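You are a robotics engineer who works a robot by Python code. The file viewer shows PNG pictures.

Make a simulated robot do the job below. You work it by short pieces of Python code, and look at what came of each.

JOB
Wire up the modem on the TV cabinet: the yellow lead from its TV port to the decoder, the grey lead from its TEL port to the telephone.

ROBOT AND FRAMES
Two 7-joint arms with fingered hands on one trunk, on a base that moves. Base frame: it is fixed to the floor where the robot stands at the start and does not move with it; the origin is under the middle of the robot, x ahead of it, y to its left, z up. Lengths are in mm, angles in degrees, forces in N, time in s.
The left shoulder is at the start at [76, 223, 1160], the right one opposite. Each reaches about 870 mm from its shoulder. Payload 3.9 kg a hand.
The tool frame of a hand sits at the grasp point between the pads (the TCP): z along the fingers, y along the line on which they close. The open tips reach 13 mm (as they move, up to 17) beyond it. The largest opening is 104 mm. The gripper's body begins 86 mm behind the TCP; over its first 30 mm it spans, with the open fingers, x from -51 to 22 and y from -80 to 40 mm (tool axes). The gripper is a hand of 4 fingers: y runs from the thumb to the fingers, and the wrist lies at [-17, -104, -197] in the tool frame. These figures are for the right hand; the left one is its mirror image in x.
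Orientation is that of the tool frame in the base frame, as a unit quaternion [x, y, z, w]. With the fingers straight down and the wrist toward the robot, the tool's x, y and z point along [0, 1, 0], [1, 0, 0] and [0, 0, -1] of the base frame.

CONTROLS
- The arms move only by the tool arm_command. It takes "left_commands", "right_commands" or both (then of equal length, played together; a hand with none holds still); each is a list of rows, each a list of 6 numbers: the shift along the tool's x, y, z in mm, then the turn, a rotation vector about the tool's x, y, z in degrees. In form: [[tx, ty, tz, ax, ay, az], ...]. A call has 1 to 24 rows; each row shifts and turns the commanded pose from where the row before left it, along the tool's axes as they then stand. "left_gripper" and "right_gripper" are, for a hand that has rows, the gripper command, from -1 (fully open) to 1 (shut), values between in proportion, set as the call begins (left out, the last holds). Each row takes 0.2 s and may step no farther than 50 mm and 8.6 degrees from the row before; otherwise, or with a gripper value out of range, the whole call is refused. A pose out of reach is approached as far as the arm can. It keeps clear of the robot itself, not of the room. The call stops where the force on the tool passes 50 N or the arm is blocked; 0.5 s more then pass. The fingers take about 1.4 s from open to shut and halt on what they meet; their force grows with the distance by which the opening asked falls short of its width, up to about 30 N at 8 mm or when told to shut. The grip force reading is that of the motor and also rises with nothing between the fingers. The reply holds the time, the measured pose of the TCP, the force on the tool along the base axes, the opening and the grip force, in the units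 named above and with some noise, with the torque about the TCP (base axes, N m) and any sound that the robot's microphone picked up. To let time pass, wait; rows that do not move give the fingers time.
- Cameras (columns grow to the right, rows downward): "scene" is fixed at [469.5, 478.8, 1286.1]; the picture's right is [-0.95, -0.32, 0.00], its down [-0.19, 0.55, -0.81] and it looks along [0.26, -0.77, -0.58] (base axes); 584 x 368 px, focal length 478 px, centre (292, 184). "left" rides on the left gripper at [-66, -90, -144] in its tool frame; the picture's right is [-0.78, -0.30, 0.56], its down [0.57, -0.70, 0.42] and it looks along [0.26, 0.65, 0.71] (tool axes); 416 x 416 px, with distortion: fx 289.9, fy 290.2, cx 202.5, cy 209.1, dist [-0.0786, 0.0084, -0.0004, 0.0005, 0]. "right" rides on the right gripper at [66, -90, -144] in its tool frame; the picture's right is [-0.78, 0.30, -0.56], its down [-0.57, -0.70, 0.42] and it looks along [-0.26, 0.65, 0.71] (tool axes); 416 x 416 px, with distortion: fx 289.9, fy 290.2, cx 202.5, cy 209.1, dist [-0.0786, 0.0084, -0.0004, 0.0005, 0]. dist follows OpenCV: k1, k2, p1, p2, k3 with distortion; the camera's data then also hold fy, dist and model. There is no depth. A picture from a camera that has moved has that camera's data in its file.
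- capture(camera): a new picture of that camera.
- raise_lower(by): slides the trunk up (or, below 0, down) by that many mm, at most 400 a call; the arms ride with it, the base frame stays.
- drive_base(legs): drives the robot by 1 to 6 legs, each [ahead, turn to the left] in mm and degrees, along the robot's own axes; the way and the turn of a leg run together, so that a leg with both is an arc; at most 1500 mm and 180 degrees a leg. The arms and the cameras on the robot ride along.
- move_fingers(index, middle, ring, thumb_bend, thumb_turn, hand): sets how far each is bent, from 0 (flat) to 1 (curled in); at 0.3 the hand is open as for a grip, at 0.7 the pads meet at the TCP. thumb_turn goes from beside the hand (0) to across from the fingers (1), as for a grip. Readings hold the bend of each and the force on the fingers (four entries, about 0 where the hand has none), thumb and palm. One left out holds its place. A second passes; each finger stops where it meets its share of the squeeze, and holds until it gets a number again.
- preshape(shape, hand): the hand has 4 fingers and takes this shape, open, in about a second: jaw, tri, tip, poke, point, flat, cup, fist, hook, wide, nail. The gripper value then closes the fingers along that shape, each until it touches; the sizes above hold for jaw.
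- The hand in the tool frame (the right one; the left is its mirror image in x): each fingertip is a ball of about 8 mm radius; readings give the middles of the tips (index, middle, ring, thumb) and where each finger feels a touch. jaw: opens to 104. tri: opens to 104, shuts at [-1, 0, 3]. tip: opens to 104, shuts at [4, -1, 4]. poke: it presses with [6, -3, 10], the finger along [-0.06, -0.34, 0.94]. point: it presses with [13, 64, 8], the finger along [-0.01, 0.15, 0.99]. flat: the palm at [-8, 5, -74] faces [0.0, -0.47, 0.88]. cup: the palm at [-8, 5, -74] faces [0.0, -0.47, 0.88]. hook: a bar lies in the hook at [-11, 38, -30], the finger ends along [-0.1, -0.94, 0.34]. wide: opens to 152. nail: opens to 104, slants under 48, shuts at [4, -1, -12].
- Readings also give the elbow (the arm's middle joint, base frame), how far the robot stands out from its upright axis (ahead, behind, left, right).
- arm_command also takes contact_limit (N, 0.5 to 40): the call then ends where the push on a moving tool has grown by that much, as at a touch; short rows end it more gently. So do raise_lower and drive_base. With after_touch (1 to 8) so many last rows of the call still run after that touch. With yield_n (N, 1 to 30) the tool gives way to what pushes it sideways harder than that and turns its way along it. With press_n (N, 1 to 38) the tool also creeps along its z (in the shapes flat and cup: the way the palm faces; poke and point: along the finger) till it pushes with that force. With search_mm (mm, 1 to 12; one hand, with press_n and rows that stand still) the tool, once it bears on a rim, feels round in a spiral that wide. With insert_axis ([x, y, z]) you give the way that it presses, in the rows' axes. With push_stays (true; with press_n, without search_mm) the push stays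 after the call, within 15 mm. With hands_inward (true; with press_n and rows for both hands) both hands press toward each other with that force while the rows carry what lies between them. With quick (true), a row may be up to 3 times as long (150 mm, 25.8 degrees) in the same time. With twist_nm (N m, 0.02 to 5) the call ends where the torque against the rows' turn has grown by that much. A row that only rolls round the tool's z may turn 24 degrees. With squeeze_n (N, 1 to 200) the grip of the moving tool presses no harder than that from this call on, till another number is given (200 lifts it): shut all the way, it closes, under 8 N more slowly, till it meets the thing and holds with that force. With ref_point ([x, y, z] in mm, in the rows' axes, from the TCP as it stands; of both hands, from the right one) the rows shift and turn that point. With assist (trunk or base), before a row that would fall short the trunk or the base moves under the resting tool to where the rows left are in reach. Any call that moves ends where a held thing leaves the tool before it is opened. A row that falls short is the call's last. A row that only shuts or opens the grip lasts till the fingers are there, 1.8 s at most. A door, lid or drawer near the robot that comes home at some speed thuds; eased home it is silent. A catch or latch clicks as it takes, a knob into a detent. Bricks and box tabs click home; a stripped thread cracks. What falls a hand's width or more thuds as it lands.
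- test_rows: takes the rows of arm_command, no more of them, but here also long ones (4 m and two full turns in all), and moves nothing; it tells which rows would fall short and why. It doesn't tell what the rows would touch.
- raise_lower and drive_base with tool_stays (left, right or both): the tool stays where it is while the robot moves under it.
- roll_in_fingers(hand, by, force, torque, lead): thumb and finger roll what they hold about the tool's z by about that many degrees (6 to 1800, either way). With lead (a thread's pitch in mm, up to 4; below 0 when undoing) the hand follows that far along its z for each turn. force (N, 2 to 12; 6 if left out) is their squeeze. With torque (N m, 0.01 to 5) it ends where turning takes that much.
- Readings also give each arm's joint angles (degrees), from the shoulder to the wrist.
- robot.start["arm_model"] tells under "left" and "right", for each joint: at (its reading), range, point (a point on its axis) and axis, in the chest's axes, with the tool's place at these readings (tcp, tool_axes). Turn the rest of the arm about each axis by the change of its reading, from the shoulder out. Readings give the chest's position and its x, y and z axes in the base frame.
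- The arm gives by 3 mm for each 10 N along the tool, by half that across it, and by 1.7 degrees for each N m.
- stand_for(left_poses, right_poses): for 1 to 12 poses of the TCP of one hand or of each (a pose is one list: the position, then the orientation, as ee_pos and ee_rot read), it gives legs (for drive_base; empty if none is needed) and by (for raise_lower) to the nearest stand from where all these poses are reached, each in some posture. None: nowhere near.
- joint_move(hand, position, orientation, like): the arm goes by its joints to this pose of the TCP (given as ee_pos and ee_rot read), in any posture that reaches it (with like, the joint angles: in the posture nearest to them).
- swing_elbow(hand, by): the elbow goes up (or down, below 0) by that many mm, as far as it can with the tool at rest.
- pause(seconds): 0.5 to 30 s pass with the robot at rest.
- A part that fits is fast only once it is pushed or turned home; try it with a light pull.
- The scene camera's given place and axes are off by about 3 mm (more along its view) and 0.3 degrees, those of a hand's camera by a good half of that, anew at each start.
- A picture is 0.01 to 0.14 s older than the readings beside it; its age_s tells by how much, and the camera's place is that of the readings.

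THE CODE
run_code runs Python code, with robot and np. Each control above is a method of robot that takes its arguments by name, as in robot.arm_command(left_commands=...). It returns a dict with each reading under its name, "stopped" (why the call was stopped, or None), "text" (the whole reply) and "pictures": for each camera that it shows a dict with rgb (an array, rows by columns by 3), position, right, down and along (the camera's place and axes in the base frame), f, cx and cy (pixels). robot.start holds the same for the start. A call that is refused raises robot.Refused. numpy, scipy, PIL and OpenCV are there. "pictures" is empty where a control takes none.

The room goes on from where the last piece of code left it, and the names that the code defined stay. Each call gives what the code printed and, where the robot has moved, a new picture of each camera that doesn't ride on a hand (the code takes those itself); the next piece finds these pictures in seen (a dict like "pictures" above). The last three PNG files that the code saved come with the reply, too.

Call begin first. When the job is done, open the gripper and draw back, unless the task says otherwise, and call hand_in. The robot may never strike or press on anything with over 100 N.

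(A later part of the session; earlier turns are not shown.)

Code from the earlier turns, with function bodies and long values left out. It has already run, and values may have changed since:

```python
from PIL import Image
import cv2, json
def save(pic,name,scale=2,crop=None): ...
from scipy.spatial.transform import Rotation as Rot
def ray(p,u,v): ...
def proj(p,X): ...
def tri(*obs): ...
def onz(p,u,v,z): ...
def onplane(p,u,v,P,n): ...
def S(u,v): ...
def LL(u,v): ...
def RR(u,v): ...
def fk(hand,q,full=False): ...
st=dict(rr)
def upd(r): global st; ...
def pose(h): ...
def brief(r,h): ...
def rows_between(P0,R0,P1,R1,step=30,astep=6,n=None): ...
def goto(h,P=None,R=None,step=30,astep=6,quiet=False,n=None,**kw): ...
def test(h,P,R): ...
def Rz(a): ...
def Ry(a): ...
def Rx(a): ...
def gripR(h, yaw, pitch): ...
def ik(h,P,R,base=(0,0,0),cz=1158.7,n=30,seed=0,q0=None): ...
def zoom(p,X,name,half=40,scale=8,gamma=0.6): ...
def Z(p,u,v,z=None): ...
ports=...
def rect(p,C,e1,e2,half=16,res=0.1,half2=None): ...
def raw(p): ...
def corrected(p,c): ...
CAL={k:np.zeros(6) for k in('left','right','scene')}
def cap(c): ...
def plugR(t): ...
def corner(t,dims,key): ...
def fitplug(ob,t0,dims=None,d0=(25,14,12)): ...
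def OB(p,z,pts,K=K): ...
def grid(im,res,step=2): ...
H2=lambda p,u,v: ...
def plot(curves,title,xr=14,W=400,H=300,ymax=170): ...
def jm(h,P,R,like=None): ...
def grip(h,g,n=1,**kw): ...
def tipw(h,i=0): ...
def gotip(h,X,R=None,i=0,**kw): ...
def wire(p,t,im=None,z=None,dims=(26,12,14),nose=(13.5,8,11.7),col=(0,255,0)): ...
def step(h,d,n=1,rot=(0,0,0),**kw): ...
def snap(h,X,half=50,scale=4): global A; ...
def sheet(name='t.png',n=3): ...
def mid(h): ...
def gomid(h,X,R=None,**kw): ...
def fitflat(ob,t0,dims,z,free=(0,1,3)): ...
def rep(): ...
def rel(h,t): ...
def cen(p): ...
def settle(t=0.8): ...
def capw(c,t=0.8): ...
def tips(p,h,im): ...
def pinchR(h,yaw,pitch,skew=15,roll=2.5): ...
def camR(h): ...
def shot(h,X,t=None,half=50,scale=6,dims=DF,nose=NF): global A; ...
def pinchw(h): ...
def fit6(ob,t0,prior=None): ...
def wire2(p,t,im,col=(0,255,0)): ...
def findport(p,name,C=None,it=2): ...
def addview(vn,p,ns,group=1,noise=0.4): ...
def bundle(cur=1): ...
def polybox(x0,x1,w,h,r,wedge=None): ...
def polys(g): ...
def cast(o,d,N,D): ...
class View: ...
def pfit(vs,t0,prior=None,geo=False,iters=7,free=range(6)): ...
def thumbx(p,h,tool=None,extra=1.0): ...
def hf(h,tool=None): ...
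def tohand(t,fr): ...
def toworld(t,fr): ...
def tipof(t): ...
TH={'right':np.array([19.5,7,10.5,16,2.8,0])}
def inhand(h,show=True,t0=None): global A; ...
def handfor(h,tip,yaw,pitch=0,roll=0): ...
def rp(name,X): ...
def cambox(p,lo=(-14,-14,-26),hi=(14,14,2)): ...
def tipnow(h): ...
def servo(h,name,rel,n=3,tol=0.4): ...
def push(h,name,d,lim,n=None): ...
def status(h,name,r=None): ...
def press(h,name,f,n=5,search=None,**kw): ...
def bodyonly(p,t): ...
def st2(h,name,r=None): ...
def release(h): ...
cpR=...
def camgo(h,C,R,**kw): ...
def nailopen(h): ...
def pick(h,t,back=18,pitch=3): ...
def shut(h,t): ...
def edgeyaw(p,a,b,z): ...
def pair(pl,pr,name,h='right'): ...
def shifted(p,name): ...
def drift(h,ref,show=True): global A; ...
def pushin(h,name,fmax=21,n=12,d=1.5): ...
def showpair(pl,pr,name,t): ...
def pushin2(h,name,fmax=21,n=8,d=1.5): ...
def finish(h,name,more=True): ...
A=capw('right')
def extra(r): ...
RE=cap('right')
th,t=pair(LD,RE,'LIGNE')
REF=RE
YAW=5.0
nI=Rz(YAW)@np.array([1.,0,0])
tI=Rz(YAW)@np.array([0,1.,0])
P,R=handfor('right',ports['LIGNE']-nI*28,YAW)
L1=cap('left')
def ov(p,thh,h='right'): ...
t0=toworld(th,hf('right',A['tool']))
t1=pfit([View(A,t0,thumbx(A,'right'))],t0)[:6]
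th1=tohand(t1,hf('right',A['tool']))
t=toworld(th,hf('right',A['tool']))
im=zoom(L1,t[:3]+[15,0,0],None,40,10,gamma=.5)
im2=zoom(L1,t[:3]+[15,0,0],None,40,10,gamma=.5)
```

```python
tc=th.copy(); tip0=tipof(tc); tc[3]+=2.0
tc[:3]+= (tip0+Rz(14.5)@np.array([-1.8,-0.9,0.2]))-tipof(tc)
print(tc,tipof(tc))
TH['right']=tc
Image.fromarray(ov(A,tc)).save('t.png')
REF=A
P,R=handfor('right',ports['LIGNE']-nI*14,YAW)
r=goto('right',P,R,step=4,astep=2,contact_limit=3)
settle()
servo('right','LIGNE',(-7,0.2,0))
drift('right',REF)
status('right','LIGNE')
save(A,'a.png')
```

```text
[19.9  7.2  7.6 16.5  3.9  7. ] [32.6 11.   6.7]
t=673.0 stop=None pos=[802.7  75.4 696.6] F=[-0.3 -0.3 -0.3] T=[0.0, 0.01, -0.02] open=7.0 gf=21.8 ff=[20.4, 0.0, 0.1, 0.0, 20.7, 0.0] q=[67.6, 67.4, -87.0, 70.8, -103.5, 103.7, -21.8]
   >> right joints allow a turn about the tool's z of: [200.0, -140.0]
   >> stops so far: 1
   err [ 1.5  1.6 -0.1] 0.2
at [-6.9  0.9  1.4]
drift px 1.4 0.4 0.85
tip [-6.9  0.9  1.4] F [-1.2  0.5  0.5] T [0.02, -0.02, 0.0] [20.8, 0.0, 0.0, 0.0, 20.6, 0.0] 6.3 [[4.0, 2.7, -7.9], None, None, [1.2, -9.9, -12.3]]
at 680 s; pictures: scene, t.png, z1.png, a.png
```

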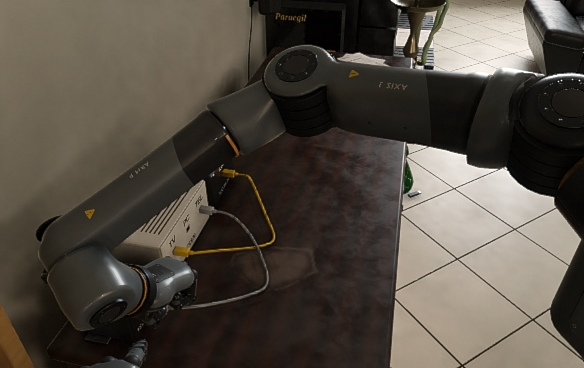

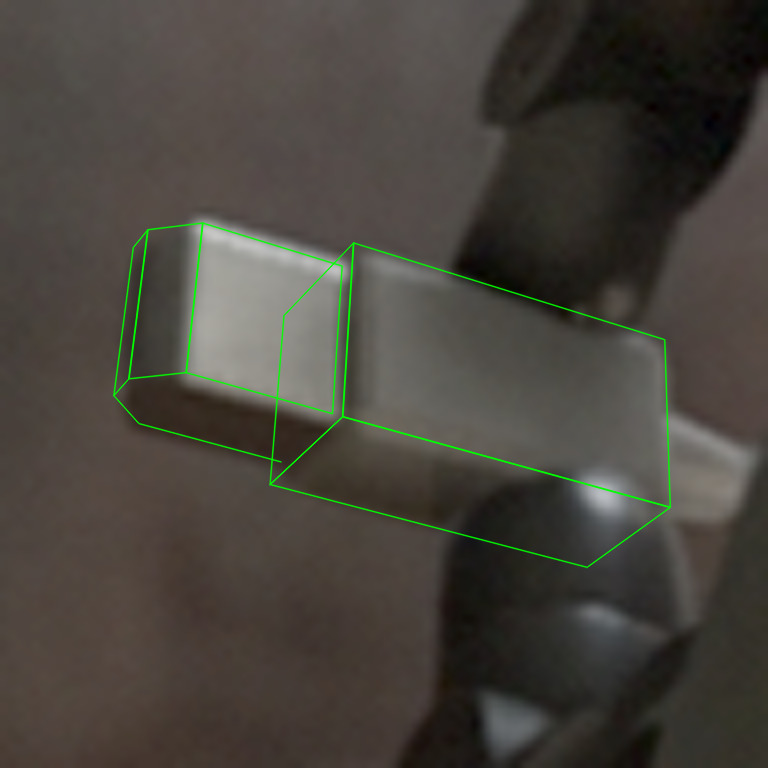

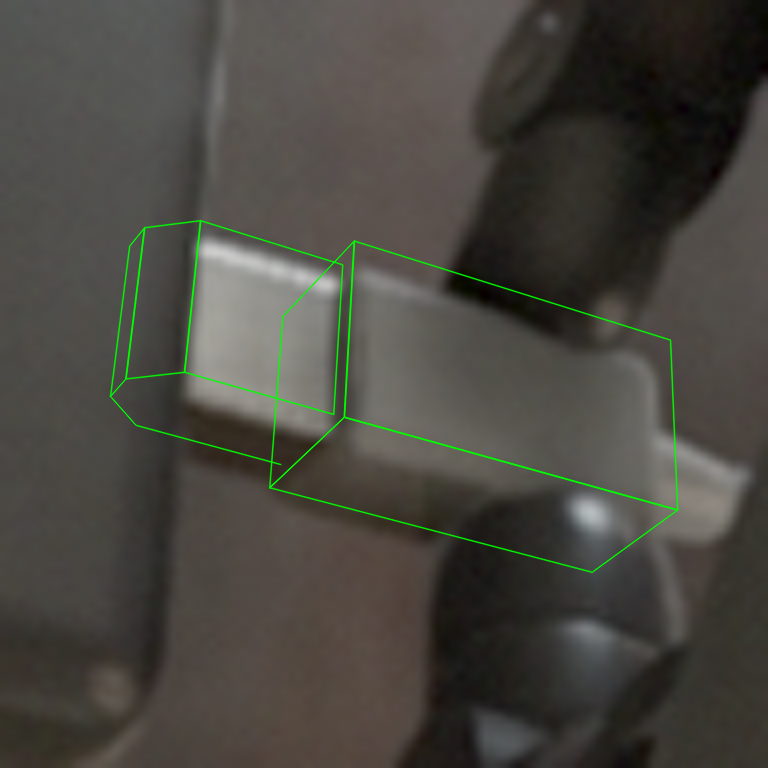

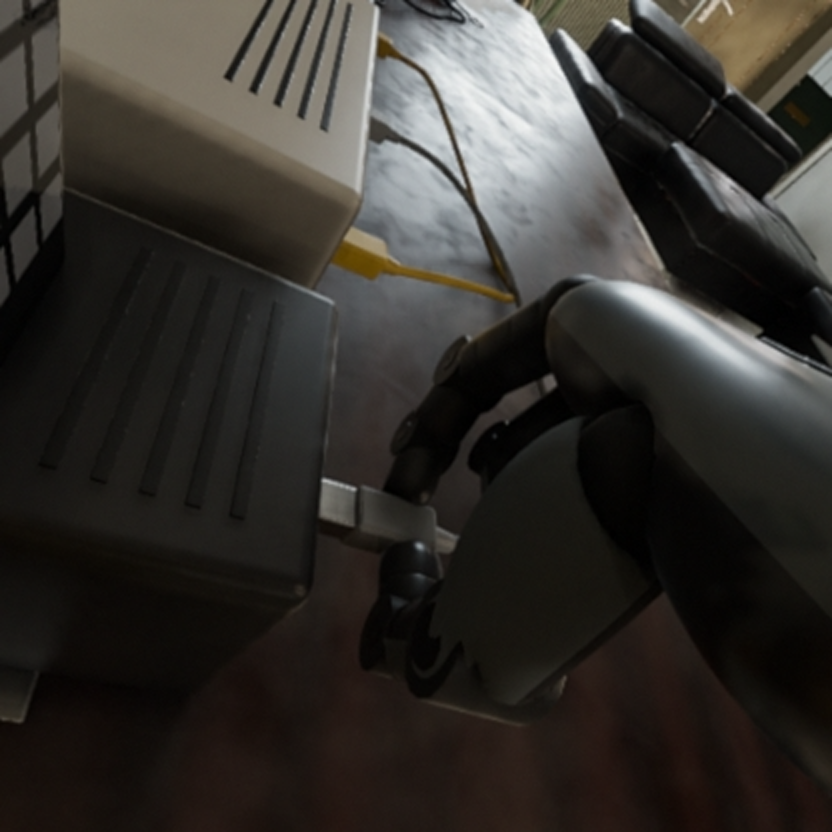

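```python
for p in (RE,REF,A):
    Pt,Rt=p['tool']; print(Rt.T@(p['position']-Pt), Rt.T@np.array(p['along'])*100, Rt.T@np.array(p['right'])*100, proj(p,tipof(toworld(th,hf('right',p['tool'])))))
def rawcrop(p):
    c=np.asarray(p['rgb'])[220:300,140:236]; c=(255*(c/255.)**.6).astype(np.uint8)
    c=cv2.resize(c,None,fx=6,fy=6,interpolation=cv2.INTER_CUBIC)
    for x in range(0,c.shape[1],96): c[:,x]=(0,160,0)
    for y in range(0,c.shape[0],96): c[y]=(0,160,0)
    return c
Image.fromarray(np.hstack([rawcrop(p) for p in (RE,REF,A)])).save('t.png')
```

```text
[  65.4  -89.1 -139.9] [-26.9  64.9  71.2] [-77.4  29.5 -56. ] [150.  247.7]
[  65.3  -88.2 -142.1] [-26.8  64.8  71.3] [-77.4  29.6 -56. ] [147.7 250.1]
[  64.3  -88.  -138.5] [-26.8  65.   71.1] [-77.5  29.3 -56. ] [148.3 248. ]
at 680 s; pictures: t.png
```

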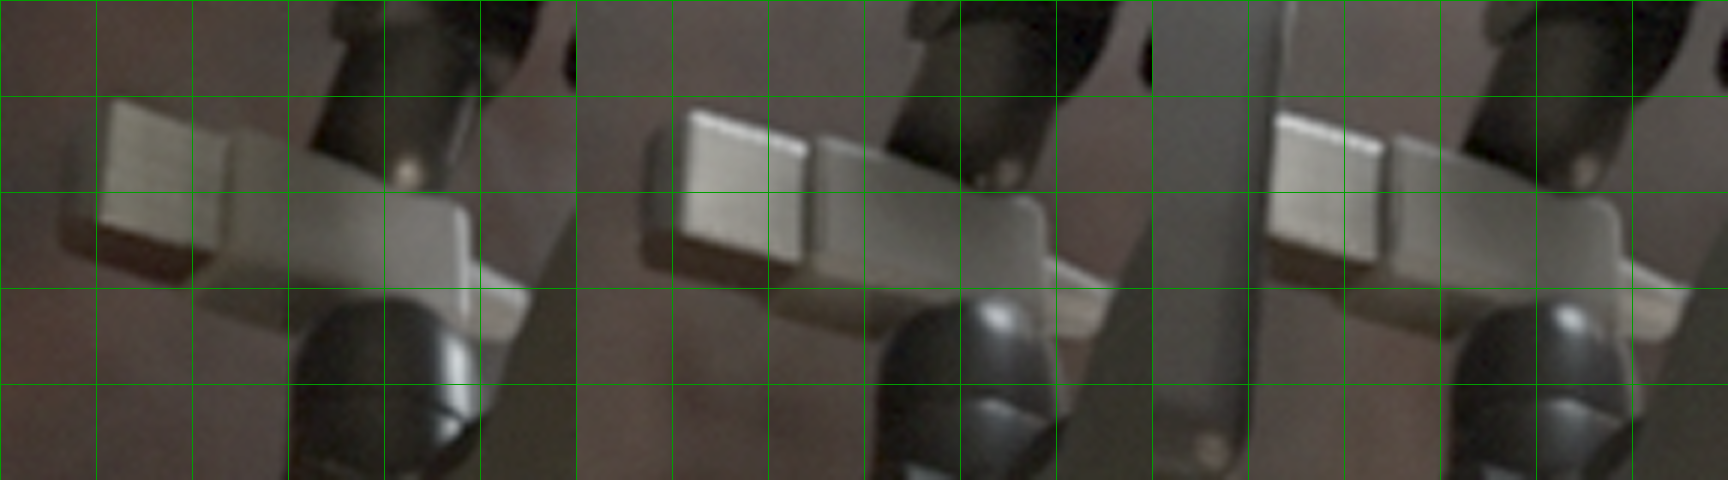

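```python
rows=[]
for i in range(6):
    r=robot.capture(camera='right');p=r['pictures']['right']
    has='right_ee_pos' in r
    pc=dict(p);pc.update(corrected(p,CAL['right']))
    s=settle(0.5)
    Pt,Rt=pose('right')
    print(has,r.get('right_ee_pos'),np.round(pc['position'],1),Pt,np.round(Rt.T@(pc['position']-Pt),1), np.round(Rt.T@(pc['position']-np.array(r['right_ee_pos'])),1) if has else '')
print(cpR)
```

```text
False None [877.8 164.8 833.1] [808.2  75.3 698.1] [  64.3  -88.  -138.5] 
False None [877.8 164.8 833.1] [808.2  75.3 698.1] [  64.3  -88.  -138.5] 
False None [877.8 164.8 833.1] [808.2  75.3 698.1] [  64.3  -88.  -138.5] 
False None [877.8 164.8 833.1] [808.2  75.3 698.1] [  64.3  -88.  -138.5] 
False None [877.8 164.8 833.1] [808.2  75.4 698.1] [  64.4  -87.9 -138.5] 
False None [877.8 164.8 833.1] [808.2  75.3 698.1] [  64.3  -88.  -138.5] 
[  64.   -90.1 -140. ]
at 686 s; pictures: scene
```

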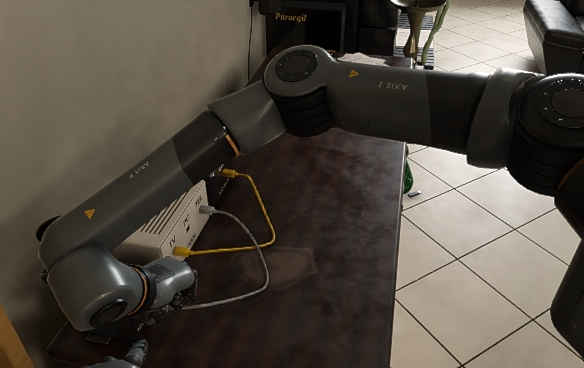

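```python
def camF(p): return np.array(p['position']),np.array([p['right'],p['down'],p['along']]).T
# plug in RE camera frame, with real drift applied (yaw about the pinch)
tc=th.copy(); tip0=tipof(tc); tc[3]+=2.7
tc[:3]+= (tip0+Rz(14.5)@np.array([-0.2,1.4,0]))-tipof(tc)
tw=toworld(tc,hf('right',RE['tool']))
C0,R0=camF(RE); pc_=R0.T@(tw[:3]-C0); Rc_=R0.T@plugR(tw); tipc_=R0.T@(tipof(tw)-C0)
def viacam(p):
    C,Rc=camF(p); X=C+Rc@pc_; Rw=Rc@Rc_
    e=Rot.from_matrix(Rw).as_euler('ZYX',degrees=True)
    return np.r_[X,e]
for p in (RE,REF,A):
    t=viacam(p); print(t, rp('LIGNE',tipof(t)), rp('LIGNE',tipof(toworld(tc,hf('right',p['tool'])))), toworld(tc,hf('right',p['tool']))[3:])
t=viacam(A); im=zoom(A,t[:3]-plugR(t)@[6,0,0],None,48,8); a=wire2(A,t,im)
t=viacam(REF); im=zoom(REF,t[:3]-plugR(t)@[6,0,0],None,48,8); b=wire2(REF,t,im)
Image.fromarray(np.hstack([b,a])).save('t.png')
# phone top views, rectified on a level plane
def ortho(p,z,x0=840,x1=920,y0=20,y1=130,s=7):
    xs=np.arange(x0,x1,1/s);ys=np.arange(y1,y0,-1/s)
    G=np.stack(np.meshgrid(xs,ys),-1).reshape(-1,2);G=np.c_[G,np.full(len(G),z)]
    C,Rc=camF(p);q=(G-C)@Rc;x=q[:,0]/q[:,2];y=q[:,1]/q[:,2]
    uv,_=cv2.projectPoints(np.c_[x,y,np.ones_like(x)],np.zeros(3),np.zeros(3),np.array([[p['f'],0,p['cx']],[0,p['fy'],p['cy']],[0,0,1.]]),np.array(p['dist'],float))
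    uv=uv.reshape(len(ys),len(xs),2).astype(np.float32)
    im=cv2.remap(np.asarray(p['rgb']),uv[...,0],uv[...,1],cv2.INTER_CUBIC)
    return (255*(im/255.)**.45).astype(np.uint8)
X,e=tri((REF,124.5,135),(A,165,150.5));print('corner',X,e)
Image.fromarray(np.hstack([ortho(p,X[2]) for p in (RE,REF,A)])).save('z1.png')
```

```text
[794.3  68.4 706.3  47.4   0.2  -3.9] [-45.4   1.8   0.8] [-45.4   1.8   0.8] [47.4  0.2 -3.9]
[805.8  76.6 707.    7.5   0.5  -0.1] [-29.7   0.6   1.3] [-29.4   1.1  -0.9] [ 7.5  0.6 -0.2]
[828.8  80.3 705.4   5.7   0.2  -0.1] [-6.5  1.9 -0.2] [-5.2  3.1  1. ] [5.8 0.2 0. ]
corner [855.8  43.1 739.1] [0.2, 0.2]
at 686 s; pictures: t.png, z1.png
```

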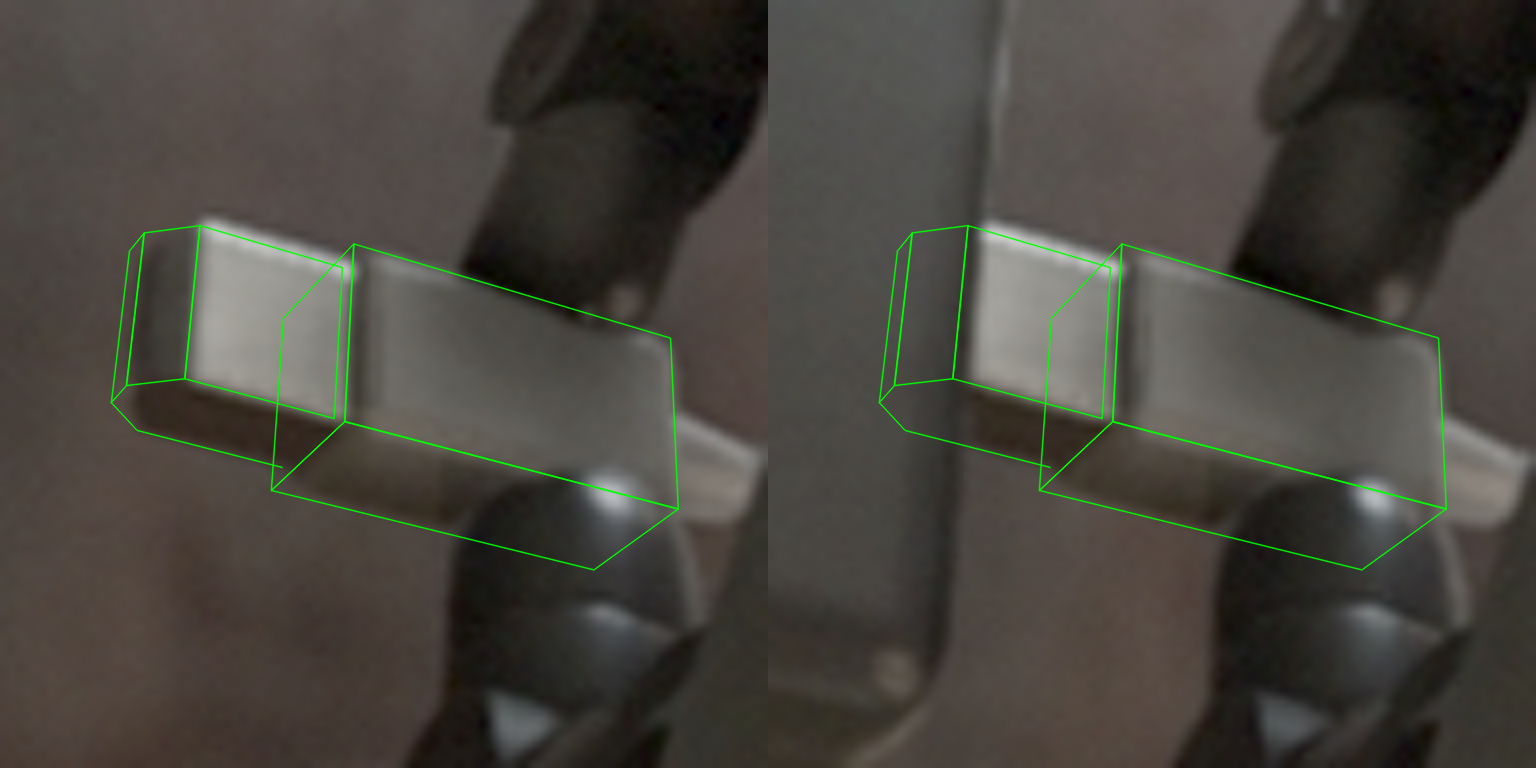

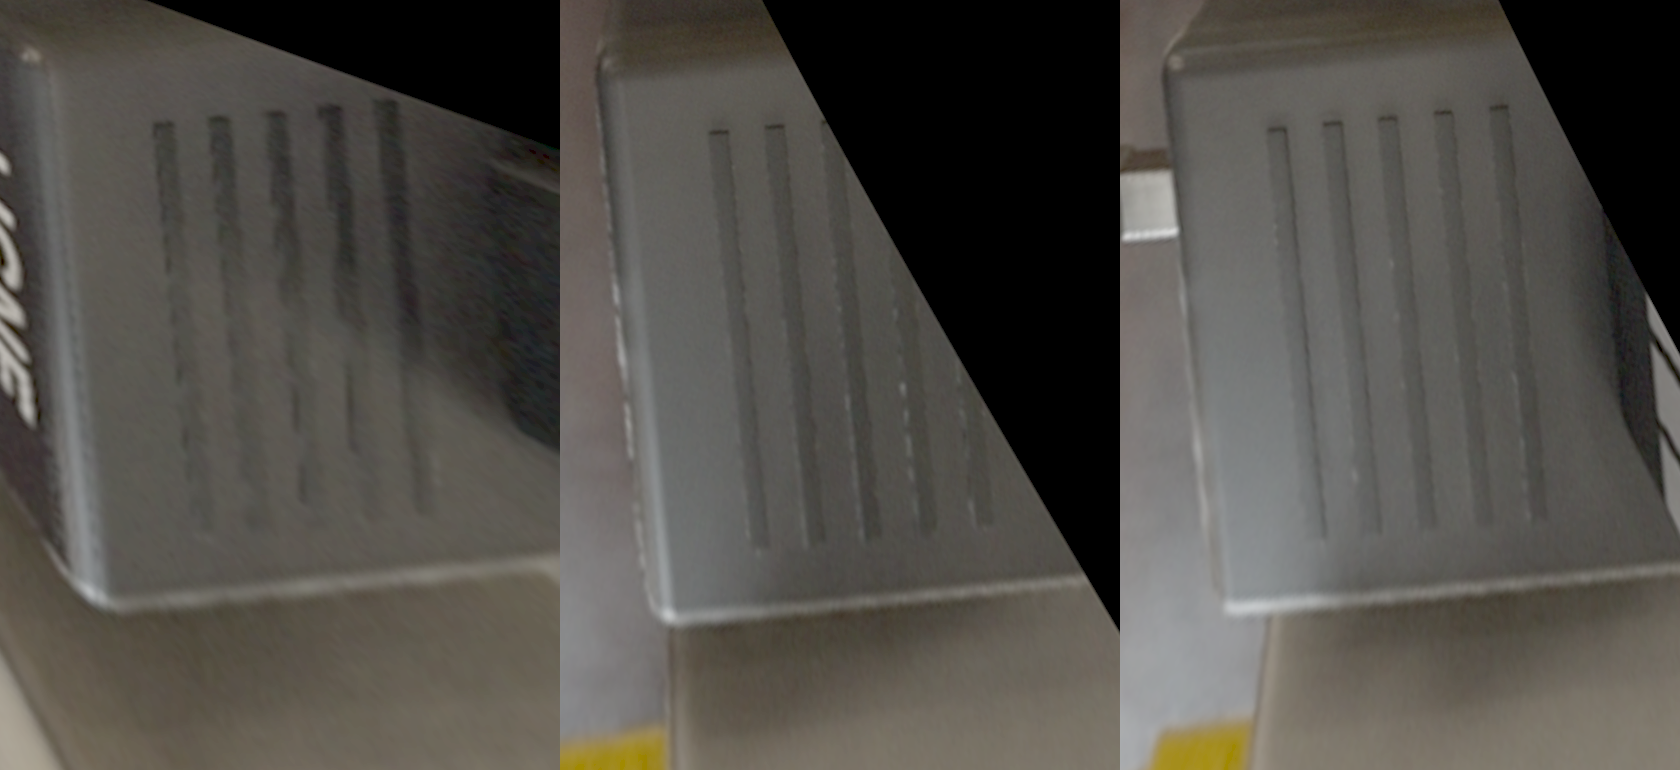

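```python
TH['right']=tc
r=step('right',tI*-2.3+np.array([0,0,-0.3]),2); A=capw('right',1.0)
print(rp('LIGNE',tipof(viacam(A))),rp('LIGNE',tipnow('right')))
Image.fromarray(np.hstack([ortho(p,X[2]) for p in (RE,A)])).save('z1.png')
r=step('right',nI*13,13,contact_limit=3.5); settle(); status('right','LIGNE',r); print(r['stopped'])
A=cap('right');print(rp('LIGNE',tipof(viacam(A))));save(A,'a.png')
```

```text
[-6.7  0.5  1.3] [-6.4  1.3 -0.8]
tip [ 4.5  0.2 -0.8] F [-1.7  0.   0. ] T [-0.01, -0.01, 0.03] [21.2, 0.1, 0.1, 0.1, 21.4, 0.0] 6.9 [[3.9, 3.6, -9.6], None, None, [1.6, -10.3, -12.4]] ["stopped in row 12 (right hand): the force on the tool changed by as much as was asked; the commanded pose now lies on the row's line, as far along as the tool got"]
stopped in row 12 (right hand): the force on the tool changed by as much as was asked; the commanded pose now lies on the row's line, as far along as the tool got
[ 3.4 -0.2 -0.2]
at 696 s; pictures: scene, z1.png, a.png
```

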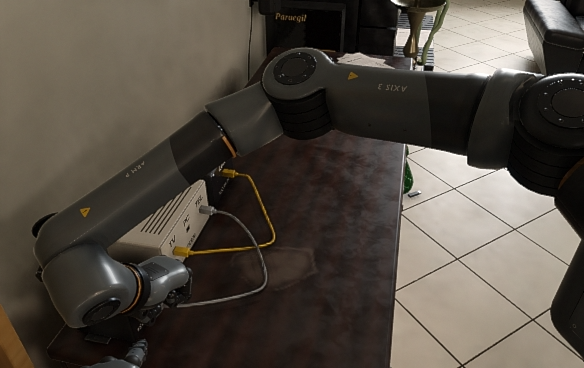

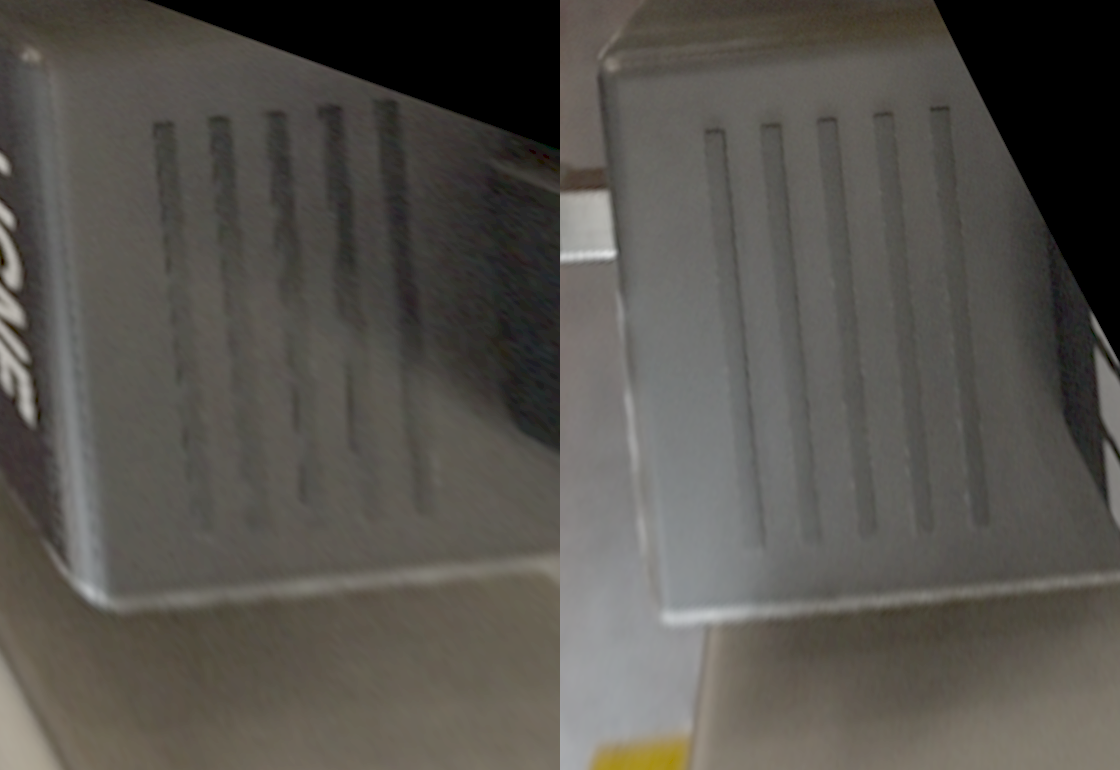

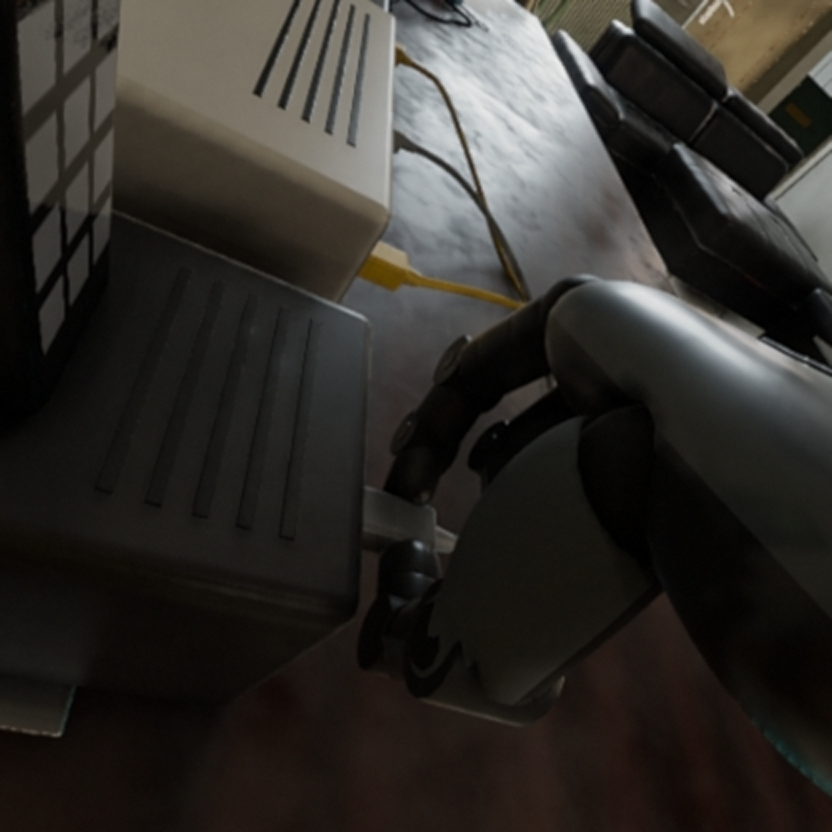

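```python
r=pushin('right','LIGNE',fmax=11)
A=capw('right',0.5);print(rp('LIGNE',tipof(viacam(A))));save(A,'a.png')
L1=cap('left');zoom(L1,ports['LIGNE'],'l.png',50,8,gamma=.5);print()
```

```text
tip [ 4.6  0.1 -1.1] F [-2.5 -0.4 -0.7] T [0.01, 0.01, -0.01] [21.0, 0.1, 0.0, 0.0, 20.5, 0.0] 6.9 [[4.0, 4.4, -9.2], None, None, [2.6, -10.3, -11.6]] []
tip [ 6.1  0.7 -1.2] F [-3.4 -0.1 -0.8] T [0.04, -0.03, 0.02] [20.6, 0.0, 0.0, 0.0, 20.3, 0.1] 6.8 [[5.3, 3.8, -9.3], None, None, [0.9, -10.2, -11.8]] []
tip [ 6.4  0.2 -0.3] F [-2.1  0.2  0.4] T [-0.01, -0.03, 0.03] [20.3, 0.1, 0.0, 0.0, 19.9, 0.0] 6.7 [[5.1, 3.6, -9.4], None, None, [1.2, -9.9, -12.0]] []
tip [ 8.8  0.  -0.3] F [-5.  -1.2 -0.9] T [0.02, -0.03, 0.0] [20.2, 0.0, 0.0, 0.0, 19.4, 0.0] 6.7 [[4.4, 4.6, -9.7], None, None, [1.4, -9.2, -11.9]] []
tip [ 9.7  0.4 -2. ] F [-7.2 -0.9 -0.3] T [0.02, -0.06, 0.01] [20.3, 0.1, 0.0, 0.0, 19.4, 0.1] 6.8 [[6.0, 3.9, -10.7], None, None, [1.0, -8.1, -12.5]] []
tip [11.  -0.3 -0. ] F [-7.8 -1.1 -0.6] T [0.02, -0.08, 0.01] [20.5, 0.0, 0.0, 0.0, 19.4, 0.0] 6.7 [[6.3, 3.9, -11.1], None, None, [1.3, -9.1, -12.4]] []
tip [12.2  0.2 -0.6] F [-9.2 -2.6 -0.6] T [0.05, -0.12, -0.04] [20.6, 0.0, 0.0, 0.0, 19.2, 0.1] 6.4 [[6.0, 3.8, -11.5], None, None, [-0.2, -8.6, -13.4]] []
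tip [11.4 -0.7  0.2] F [-12.5   0.6  -0.2] T [0.06, -0.12, 0.01] [20.5, 0.0, 0.0, 0.0, 20.5, 0.1] 6.3 [[6.4, 3.3, -11.5], None, None, [-0.4, -8.8, -12.9]] []
[10.7 -1.2 -0.8]
l.png origin 184 157 scale 8
at 704 s; pictures: scene, a.png, l.png
```

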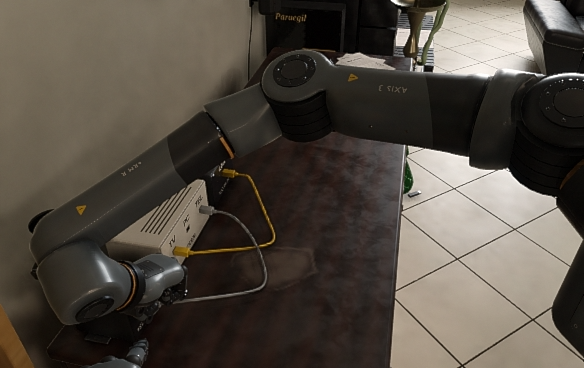

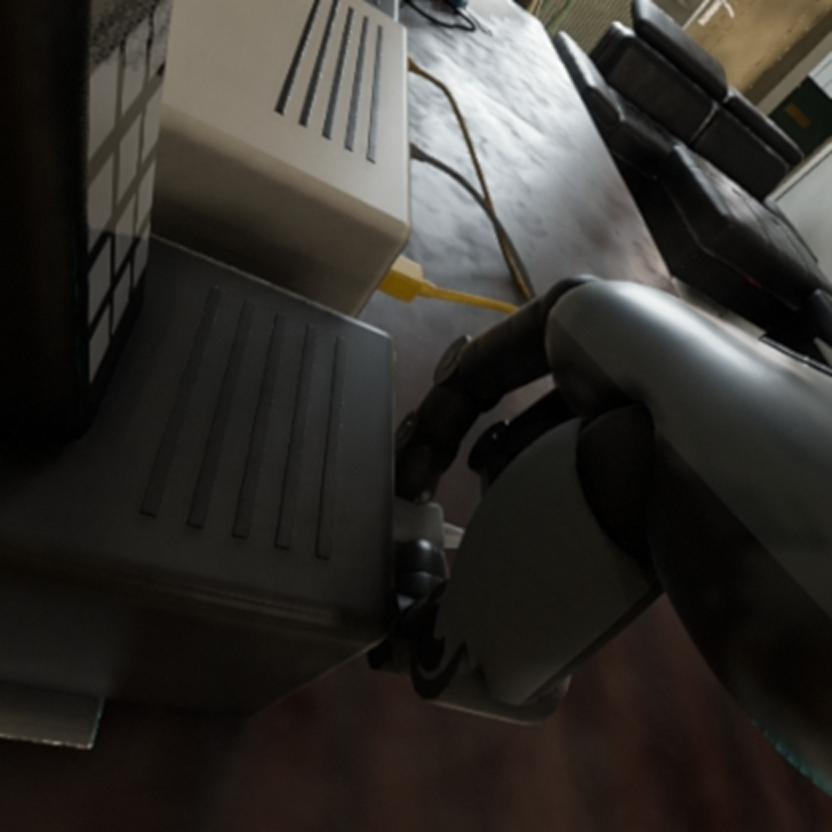

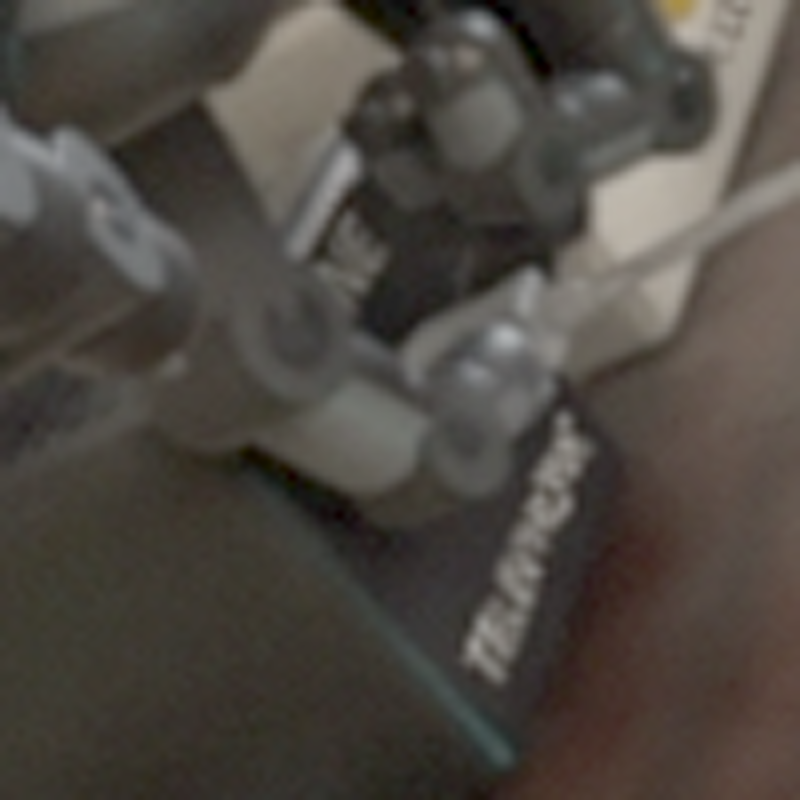

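```python
r=pushin2('right','LIGNE')
A=capw('right',0.5);print(rp('LIGNE',tipof(viacam(A))));save(A,'a.png')
Image.fromarray(np.hstack([ortho(p,X[2]) for p in (RE,A)])).save('z1.png')
```

```text
tip [15.9 -1.1 -1.4] F [-9.2 -0.8  0.8] T [0.03, -0.11, -0.01] [22.9, 0.0, 0.1, 0.0, 23.2, 0.0] 6.0 [[6.0, 3.8, -10.9], None, None, [1.3, -8.9, -12.9]] ['heard: snap']
[13.5 -0.3 -0.8]
at 707 s; pictures: scene, a.png, z1.png
```

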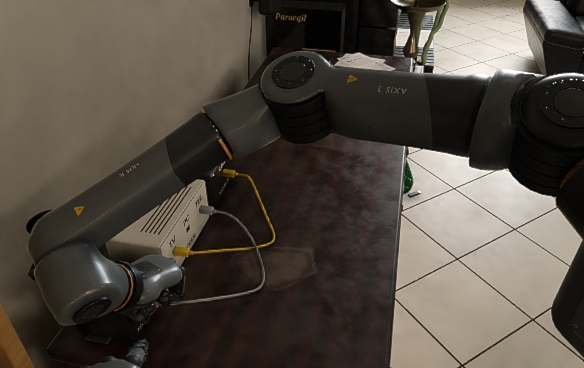

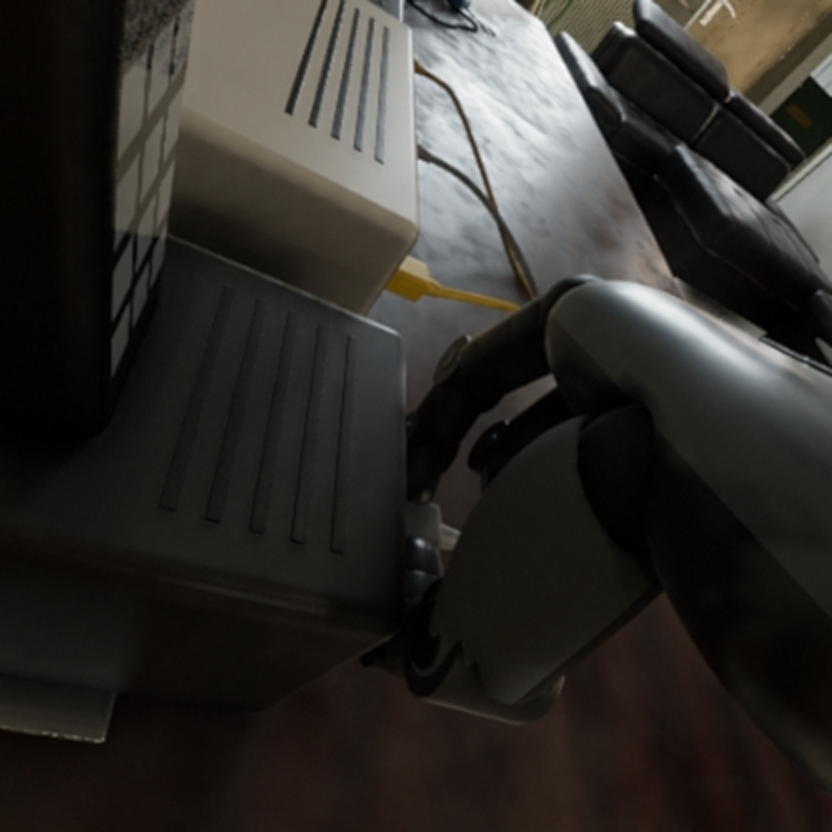

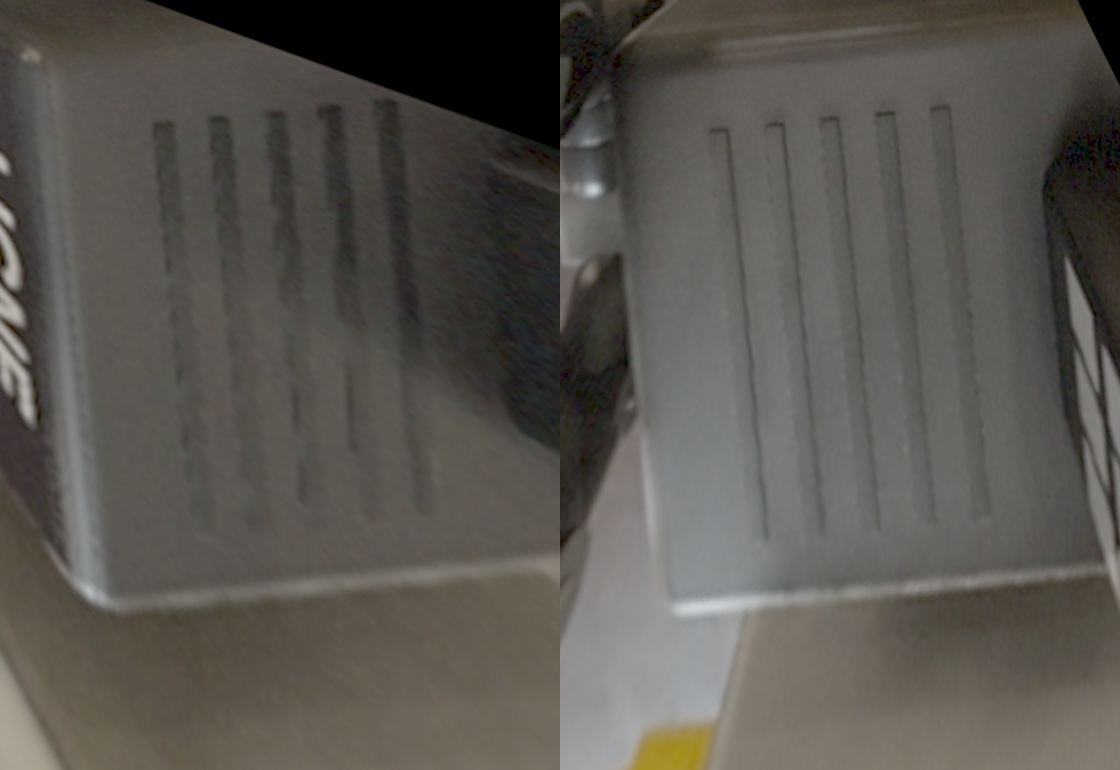

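```python
finish('right','LIGNE',more=True)
A=capw('right',0.8);save(A,'a.png')
L1=cap('left');zoom(L1,ports['LIGNE'],'l.png',50,8,gamma=.5);print(pose('right')[0])
```

```text
tip [15.2  1.9 -1.3] F [-11.7   0.5  -0.2] T [0.0, -0.12, 0.03] [23.2, 0.0, 0.0, 0.0, 24.4, 0.0] 6.1 [[6.5, 3.8, -10.9], None, None, [2.2, -8.5, -13.0]] []
tip [15.5  2.1 -1.5] F [-14.7   0.9  -0.4] T [0.0, -0.18, 0.02] [23.3, 0.1, 0.0, 0.1, 24.2, 0.0] 6.1 [[5.4, 3.7, -12.0], None, None, [2.0, -9.5, -13.1]] []
tip [15.1  2.4 -1.3] F [-8.4  2.2 -0.3] T [0.04, -0.14, 0.06] [22.5, 0.0, 0.0, 0.0, 24.6, 0.1] 6.1 [[5.8, 3.9, -11.8], None, None, [1.5, -9.1, -13.1]] []
tip [14.2  0.8 -0.3] F [-2.4  2.8 -0.3] T [-0.02, -0.01, 0.08] [22.8, 0.1, 0.1, 0.0, 24.7, 0.0] 6.8 [[5.5, 4.6, -10.5], None, None, [3.0, -9.4, -12.0]] []
tip [13.7  1.  -0.4] F [ 0.1  1.8 -0.5] T [0.0, 0.0, 0.1] [22.4, 0.0, 0.0, 0.0, 25.0, 0.1] 6.8 [[6.1, 3.7, -10.2], None, None, [3.1, -10.8, -11.5]] []
tip [12.3  2.2 -0.5] F [ 2.4  1.6 -0.4] T [0.0, 0.06, 0.08] [22.9, 0.0, 0.1, 0.0, 24.9, 0.1] 6.9 [[6.2, 4.2, -11.8], None, None, [3.1, -9.7, -12.9]] []
tip [11.6  1.8 -1. ] F [6.2 0.5 0.2] T [-0.03, 0.08, 0.06] [21.8, 0.0, 0.1, 0.1, 23.8, 0.0] 7.0 [[5.4, 4.0, -11.4], None, None, [2.5, -9.3, -12.6]] []
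tip [11.4  1.2 -0.6] F [0.1 0.2 0.6] T [-0.02, 0.01, 0.0] [0.1, 0.0, 0.1, 0.0, 0.0, 0.0] 25.0 [[5.4, 4.0, -11.4], None, None, [2.5, -9.3, -12.6]] []
l.png origin 185 156 scale 8
[800.8  72.  739.3]
at 720 s; pictures: scene, a.png, l.png
```

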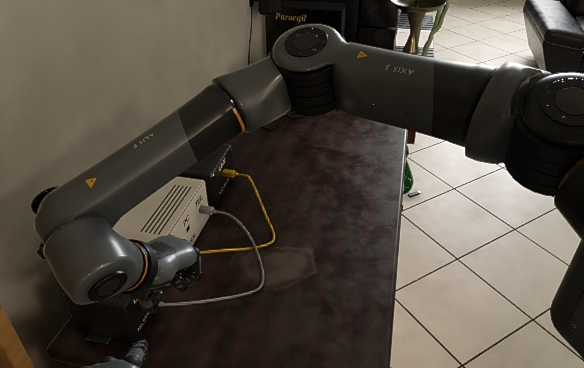

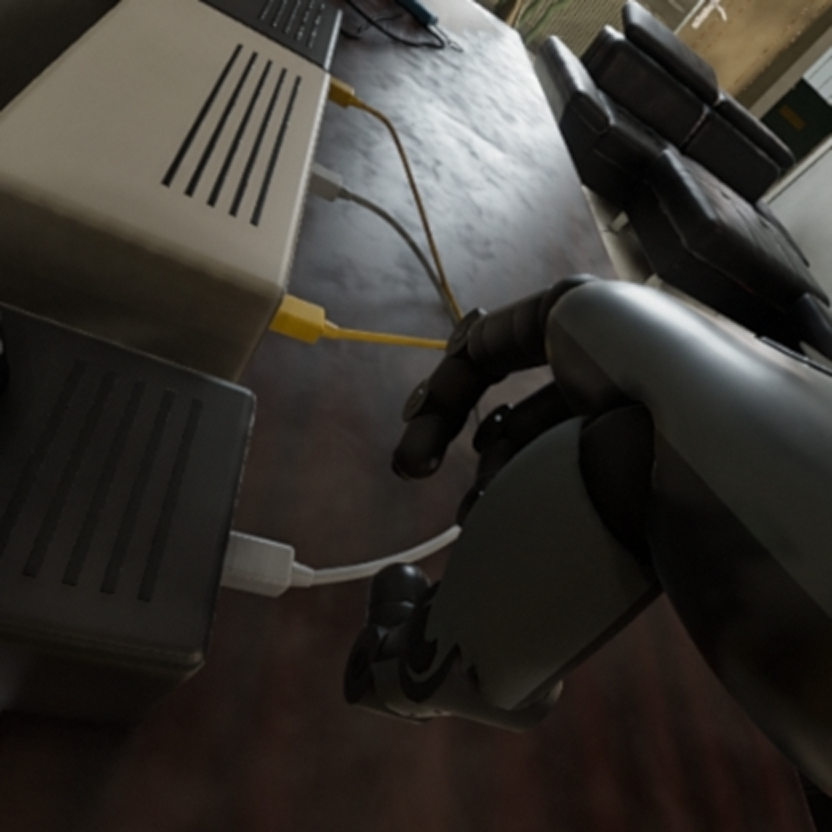

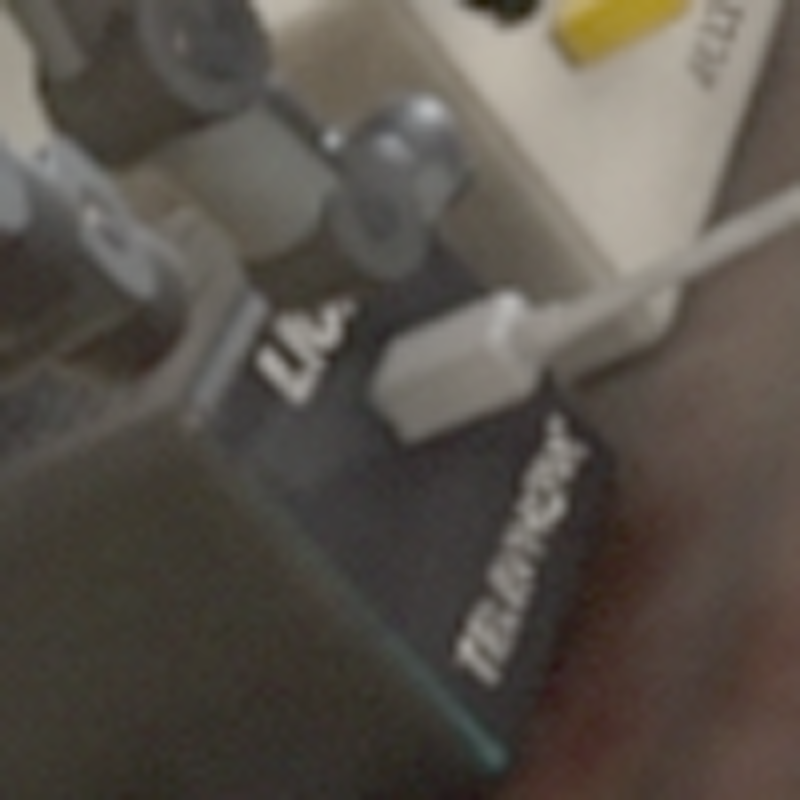

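```python
P,R=pose('right')
Pn=P+np.array([-90,-60,90.])
print(test('right',Pn,R))
print(st['right_elbow'],st['left_elbow'],st['right_joint angles'],st['left_joint angles'])
print({k:v for k,v in st.items() if not k.startswith(('right','left')) and k not in('text','pictures')})
```

```text
every row is in reach
right fingertips at the last pose, as now bent (base frame): [[714.0, -9.0, 843.0], [696.0, 22.0, 872.0], [678.0, 30.0, 878.0], [714.0, 36.0, 839.0]]
[627.4, -72.0, 1052.7] [300.4, 457.8, 899.0] [70.5, 71.7, -85.7, 75.5, -102.7, 107.6, -22.3] [58.5, 3.7, -44.8, 63.5, 93.9, -51.5, -54.7]
{'stopped': None, 'clock': 719.5, 'trunk travel left (down, up)': [-489.0, 451.0], 'robot x, y, heading': [141.1, 112.3, 37.7], 'stands out': [640.0, 239.0, 290.0, 518.0], 'chest position': [141.3, 114.7, 1035.1], 'chest axes': [[0.7912, 0.6115, -0.0002], [-0.6115, 0.7912, 0.0002], [0.0002, 0.0, 1.0]], 'stopped in row 8 (right hand)': "the force on the tool changed by as much as was asked; the commanded pose now lies on the row's line, as far along as the tool got", 'stopped in row 11 (right hand)': "the force on the tool changed by as much as was asked; the commanded pose now lies on the row's line, as far along as the tool got", 'stopped in row 10 (right hand)': "the force on the tool changed by as much as was asked; the commanded pose now lies on the row's line, as far along as the tool got", 'stopped in row 11 (left hand)': "the force on the tool changed by as much as was asked; the commanded pose now lies on the row's line, as far along as the tool got", 'stopped in row 5 (left hand)': "the force on the tool changed by as much as was asked; the commanded pose now lies on the row's line, as far along as the tool got", 'stopped in row 5 (right hand)': "the force on the tool changed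 by as much as was asked; the commanded pose now lies on the row's line, as far along as the tool got", 'the right tool went since the first touch': [1.6, -2.0, -2.8], 'stopped in row 3 (right hand)': 'it sank and bears again, or is held from two sides; the commanded pose is now the measured one', 'heard': 'snap', 'stopped in row 9 (right hand)': "the force on the tool changed by as much as was asked; the commanded pose now lies on the row's line, as far along as the tool got", 'stops so far': 1, 'stopped in leg 3': 'the robot was blocked (base on something outside, ahead, 0.25 m up); the commanded pose is now the measured one', 'stopped in row 12 (right hand)': "the force on the tool changed by as much as was asked; the commanded pose now lies on the row's line, as far along as the tool got"}
at 722 s; pictures: scene
```

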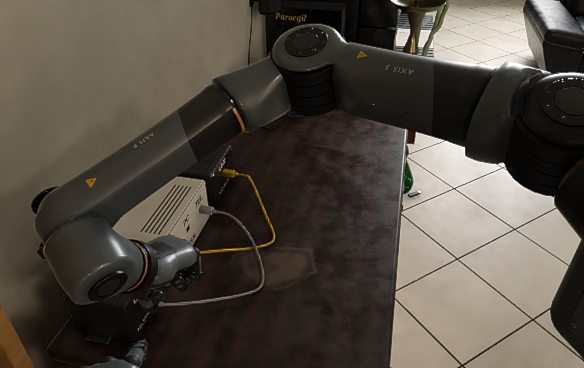

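```python
goto('right',P+np.array([-10,-5,45.]),R,step=12)
A1=capw('right',0.8)
goto('right',Pn,R,step=18)
A=capw('right',0.8);save(A,'a.png')
L1=cap('left');save(L1,'l.png')
Image.fromarray(np.hstack([zoom(A1,ports['LIGNE']-nI*10,None,40,9,gamma=.5),zoom(L1,ports['LIGNE']-nI*10,None,40,9,gamma=.5)])).save('t.png')
```

```text
t=725.7 stop=None pos=[790.1  67.5 784.7] F=[ 0.4 -0.6 -0.7] T=[-0.02, -0.04, -0.02] open=28.7 gf=0.1 ff=[0.1, 0.1, 0.0, 0.1, 0.1, 0.1] q=[74.0, 76.6, -85.4, 81.2, -101.0, 111.2, -21.9]
   >> right joints allow a turn about the tool's z of: [200.0, -140.0]
   >> stops so far: 1
   err [-0.7  0.5  0.4] 0.3
t=728.4 stop=None pos=[711.7  10.6 829.6] F=[0.4 0.3 0.3] T=[0.0, 0.03, -0.02] open=28.7 gf=0.1 ff=[0.1, 0.0, 0.1, 0.0, 0.0, 0.1] q=[78.2, 95.9, -86.9, 106.6, -95.7, 114.3, -15.6]
   >> right joints allow a turn about the tool's z of: [220.0, -130.0]
   >> stops so far: 1
   err [ 0.9 -1.4  0.3] 0.3
at 730 s; pictures: scene, a.png, l.png, t.png
```

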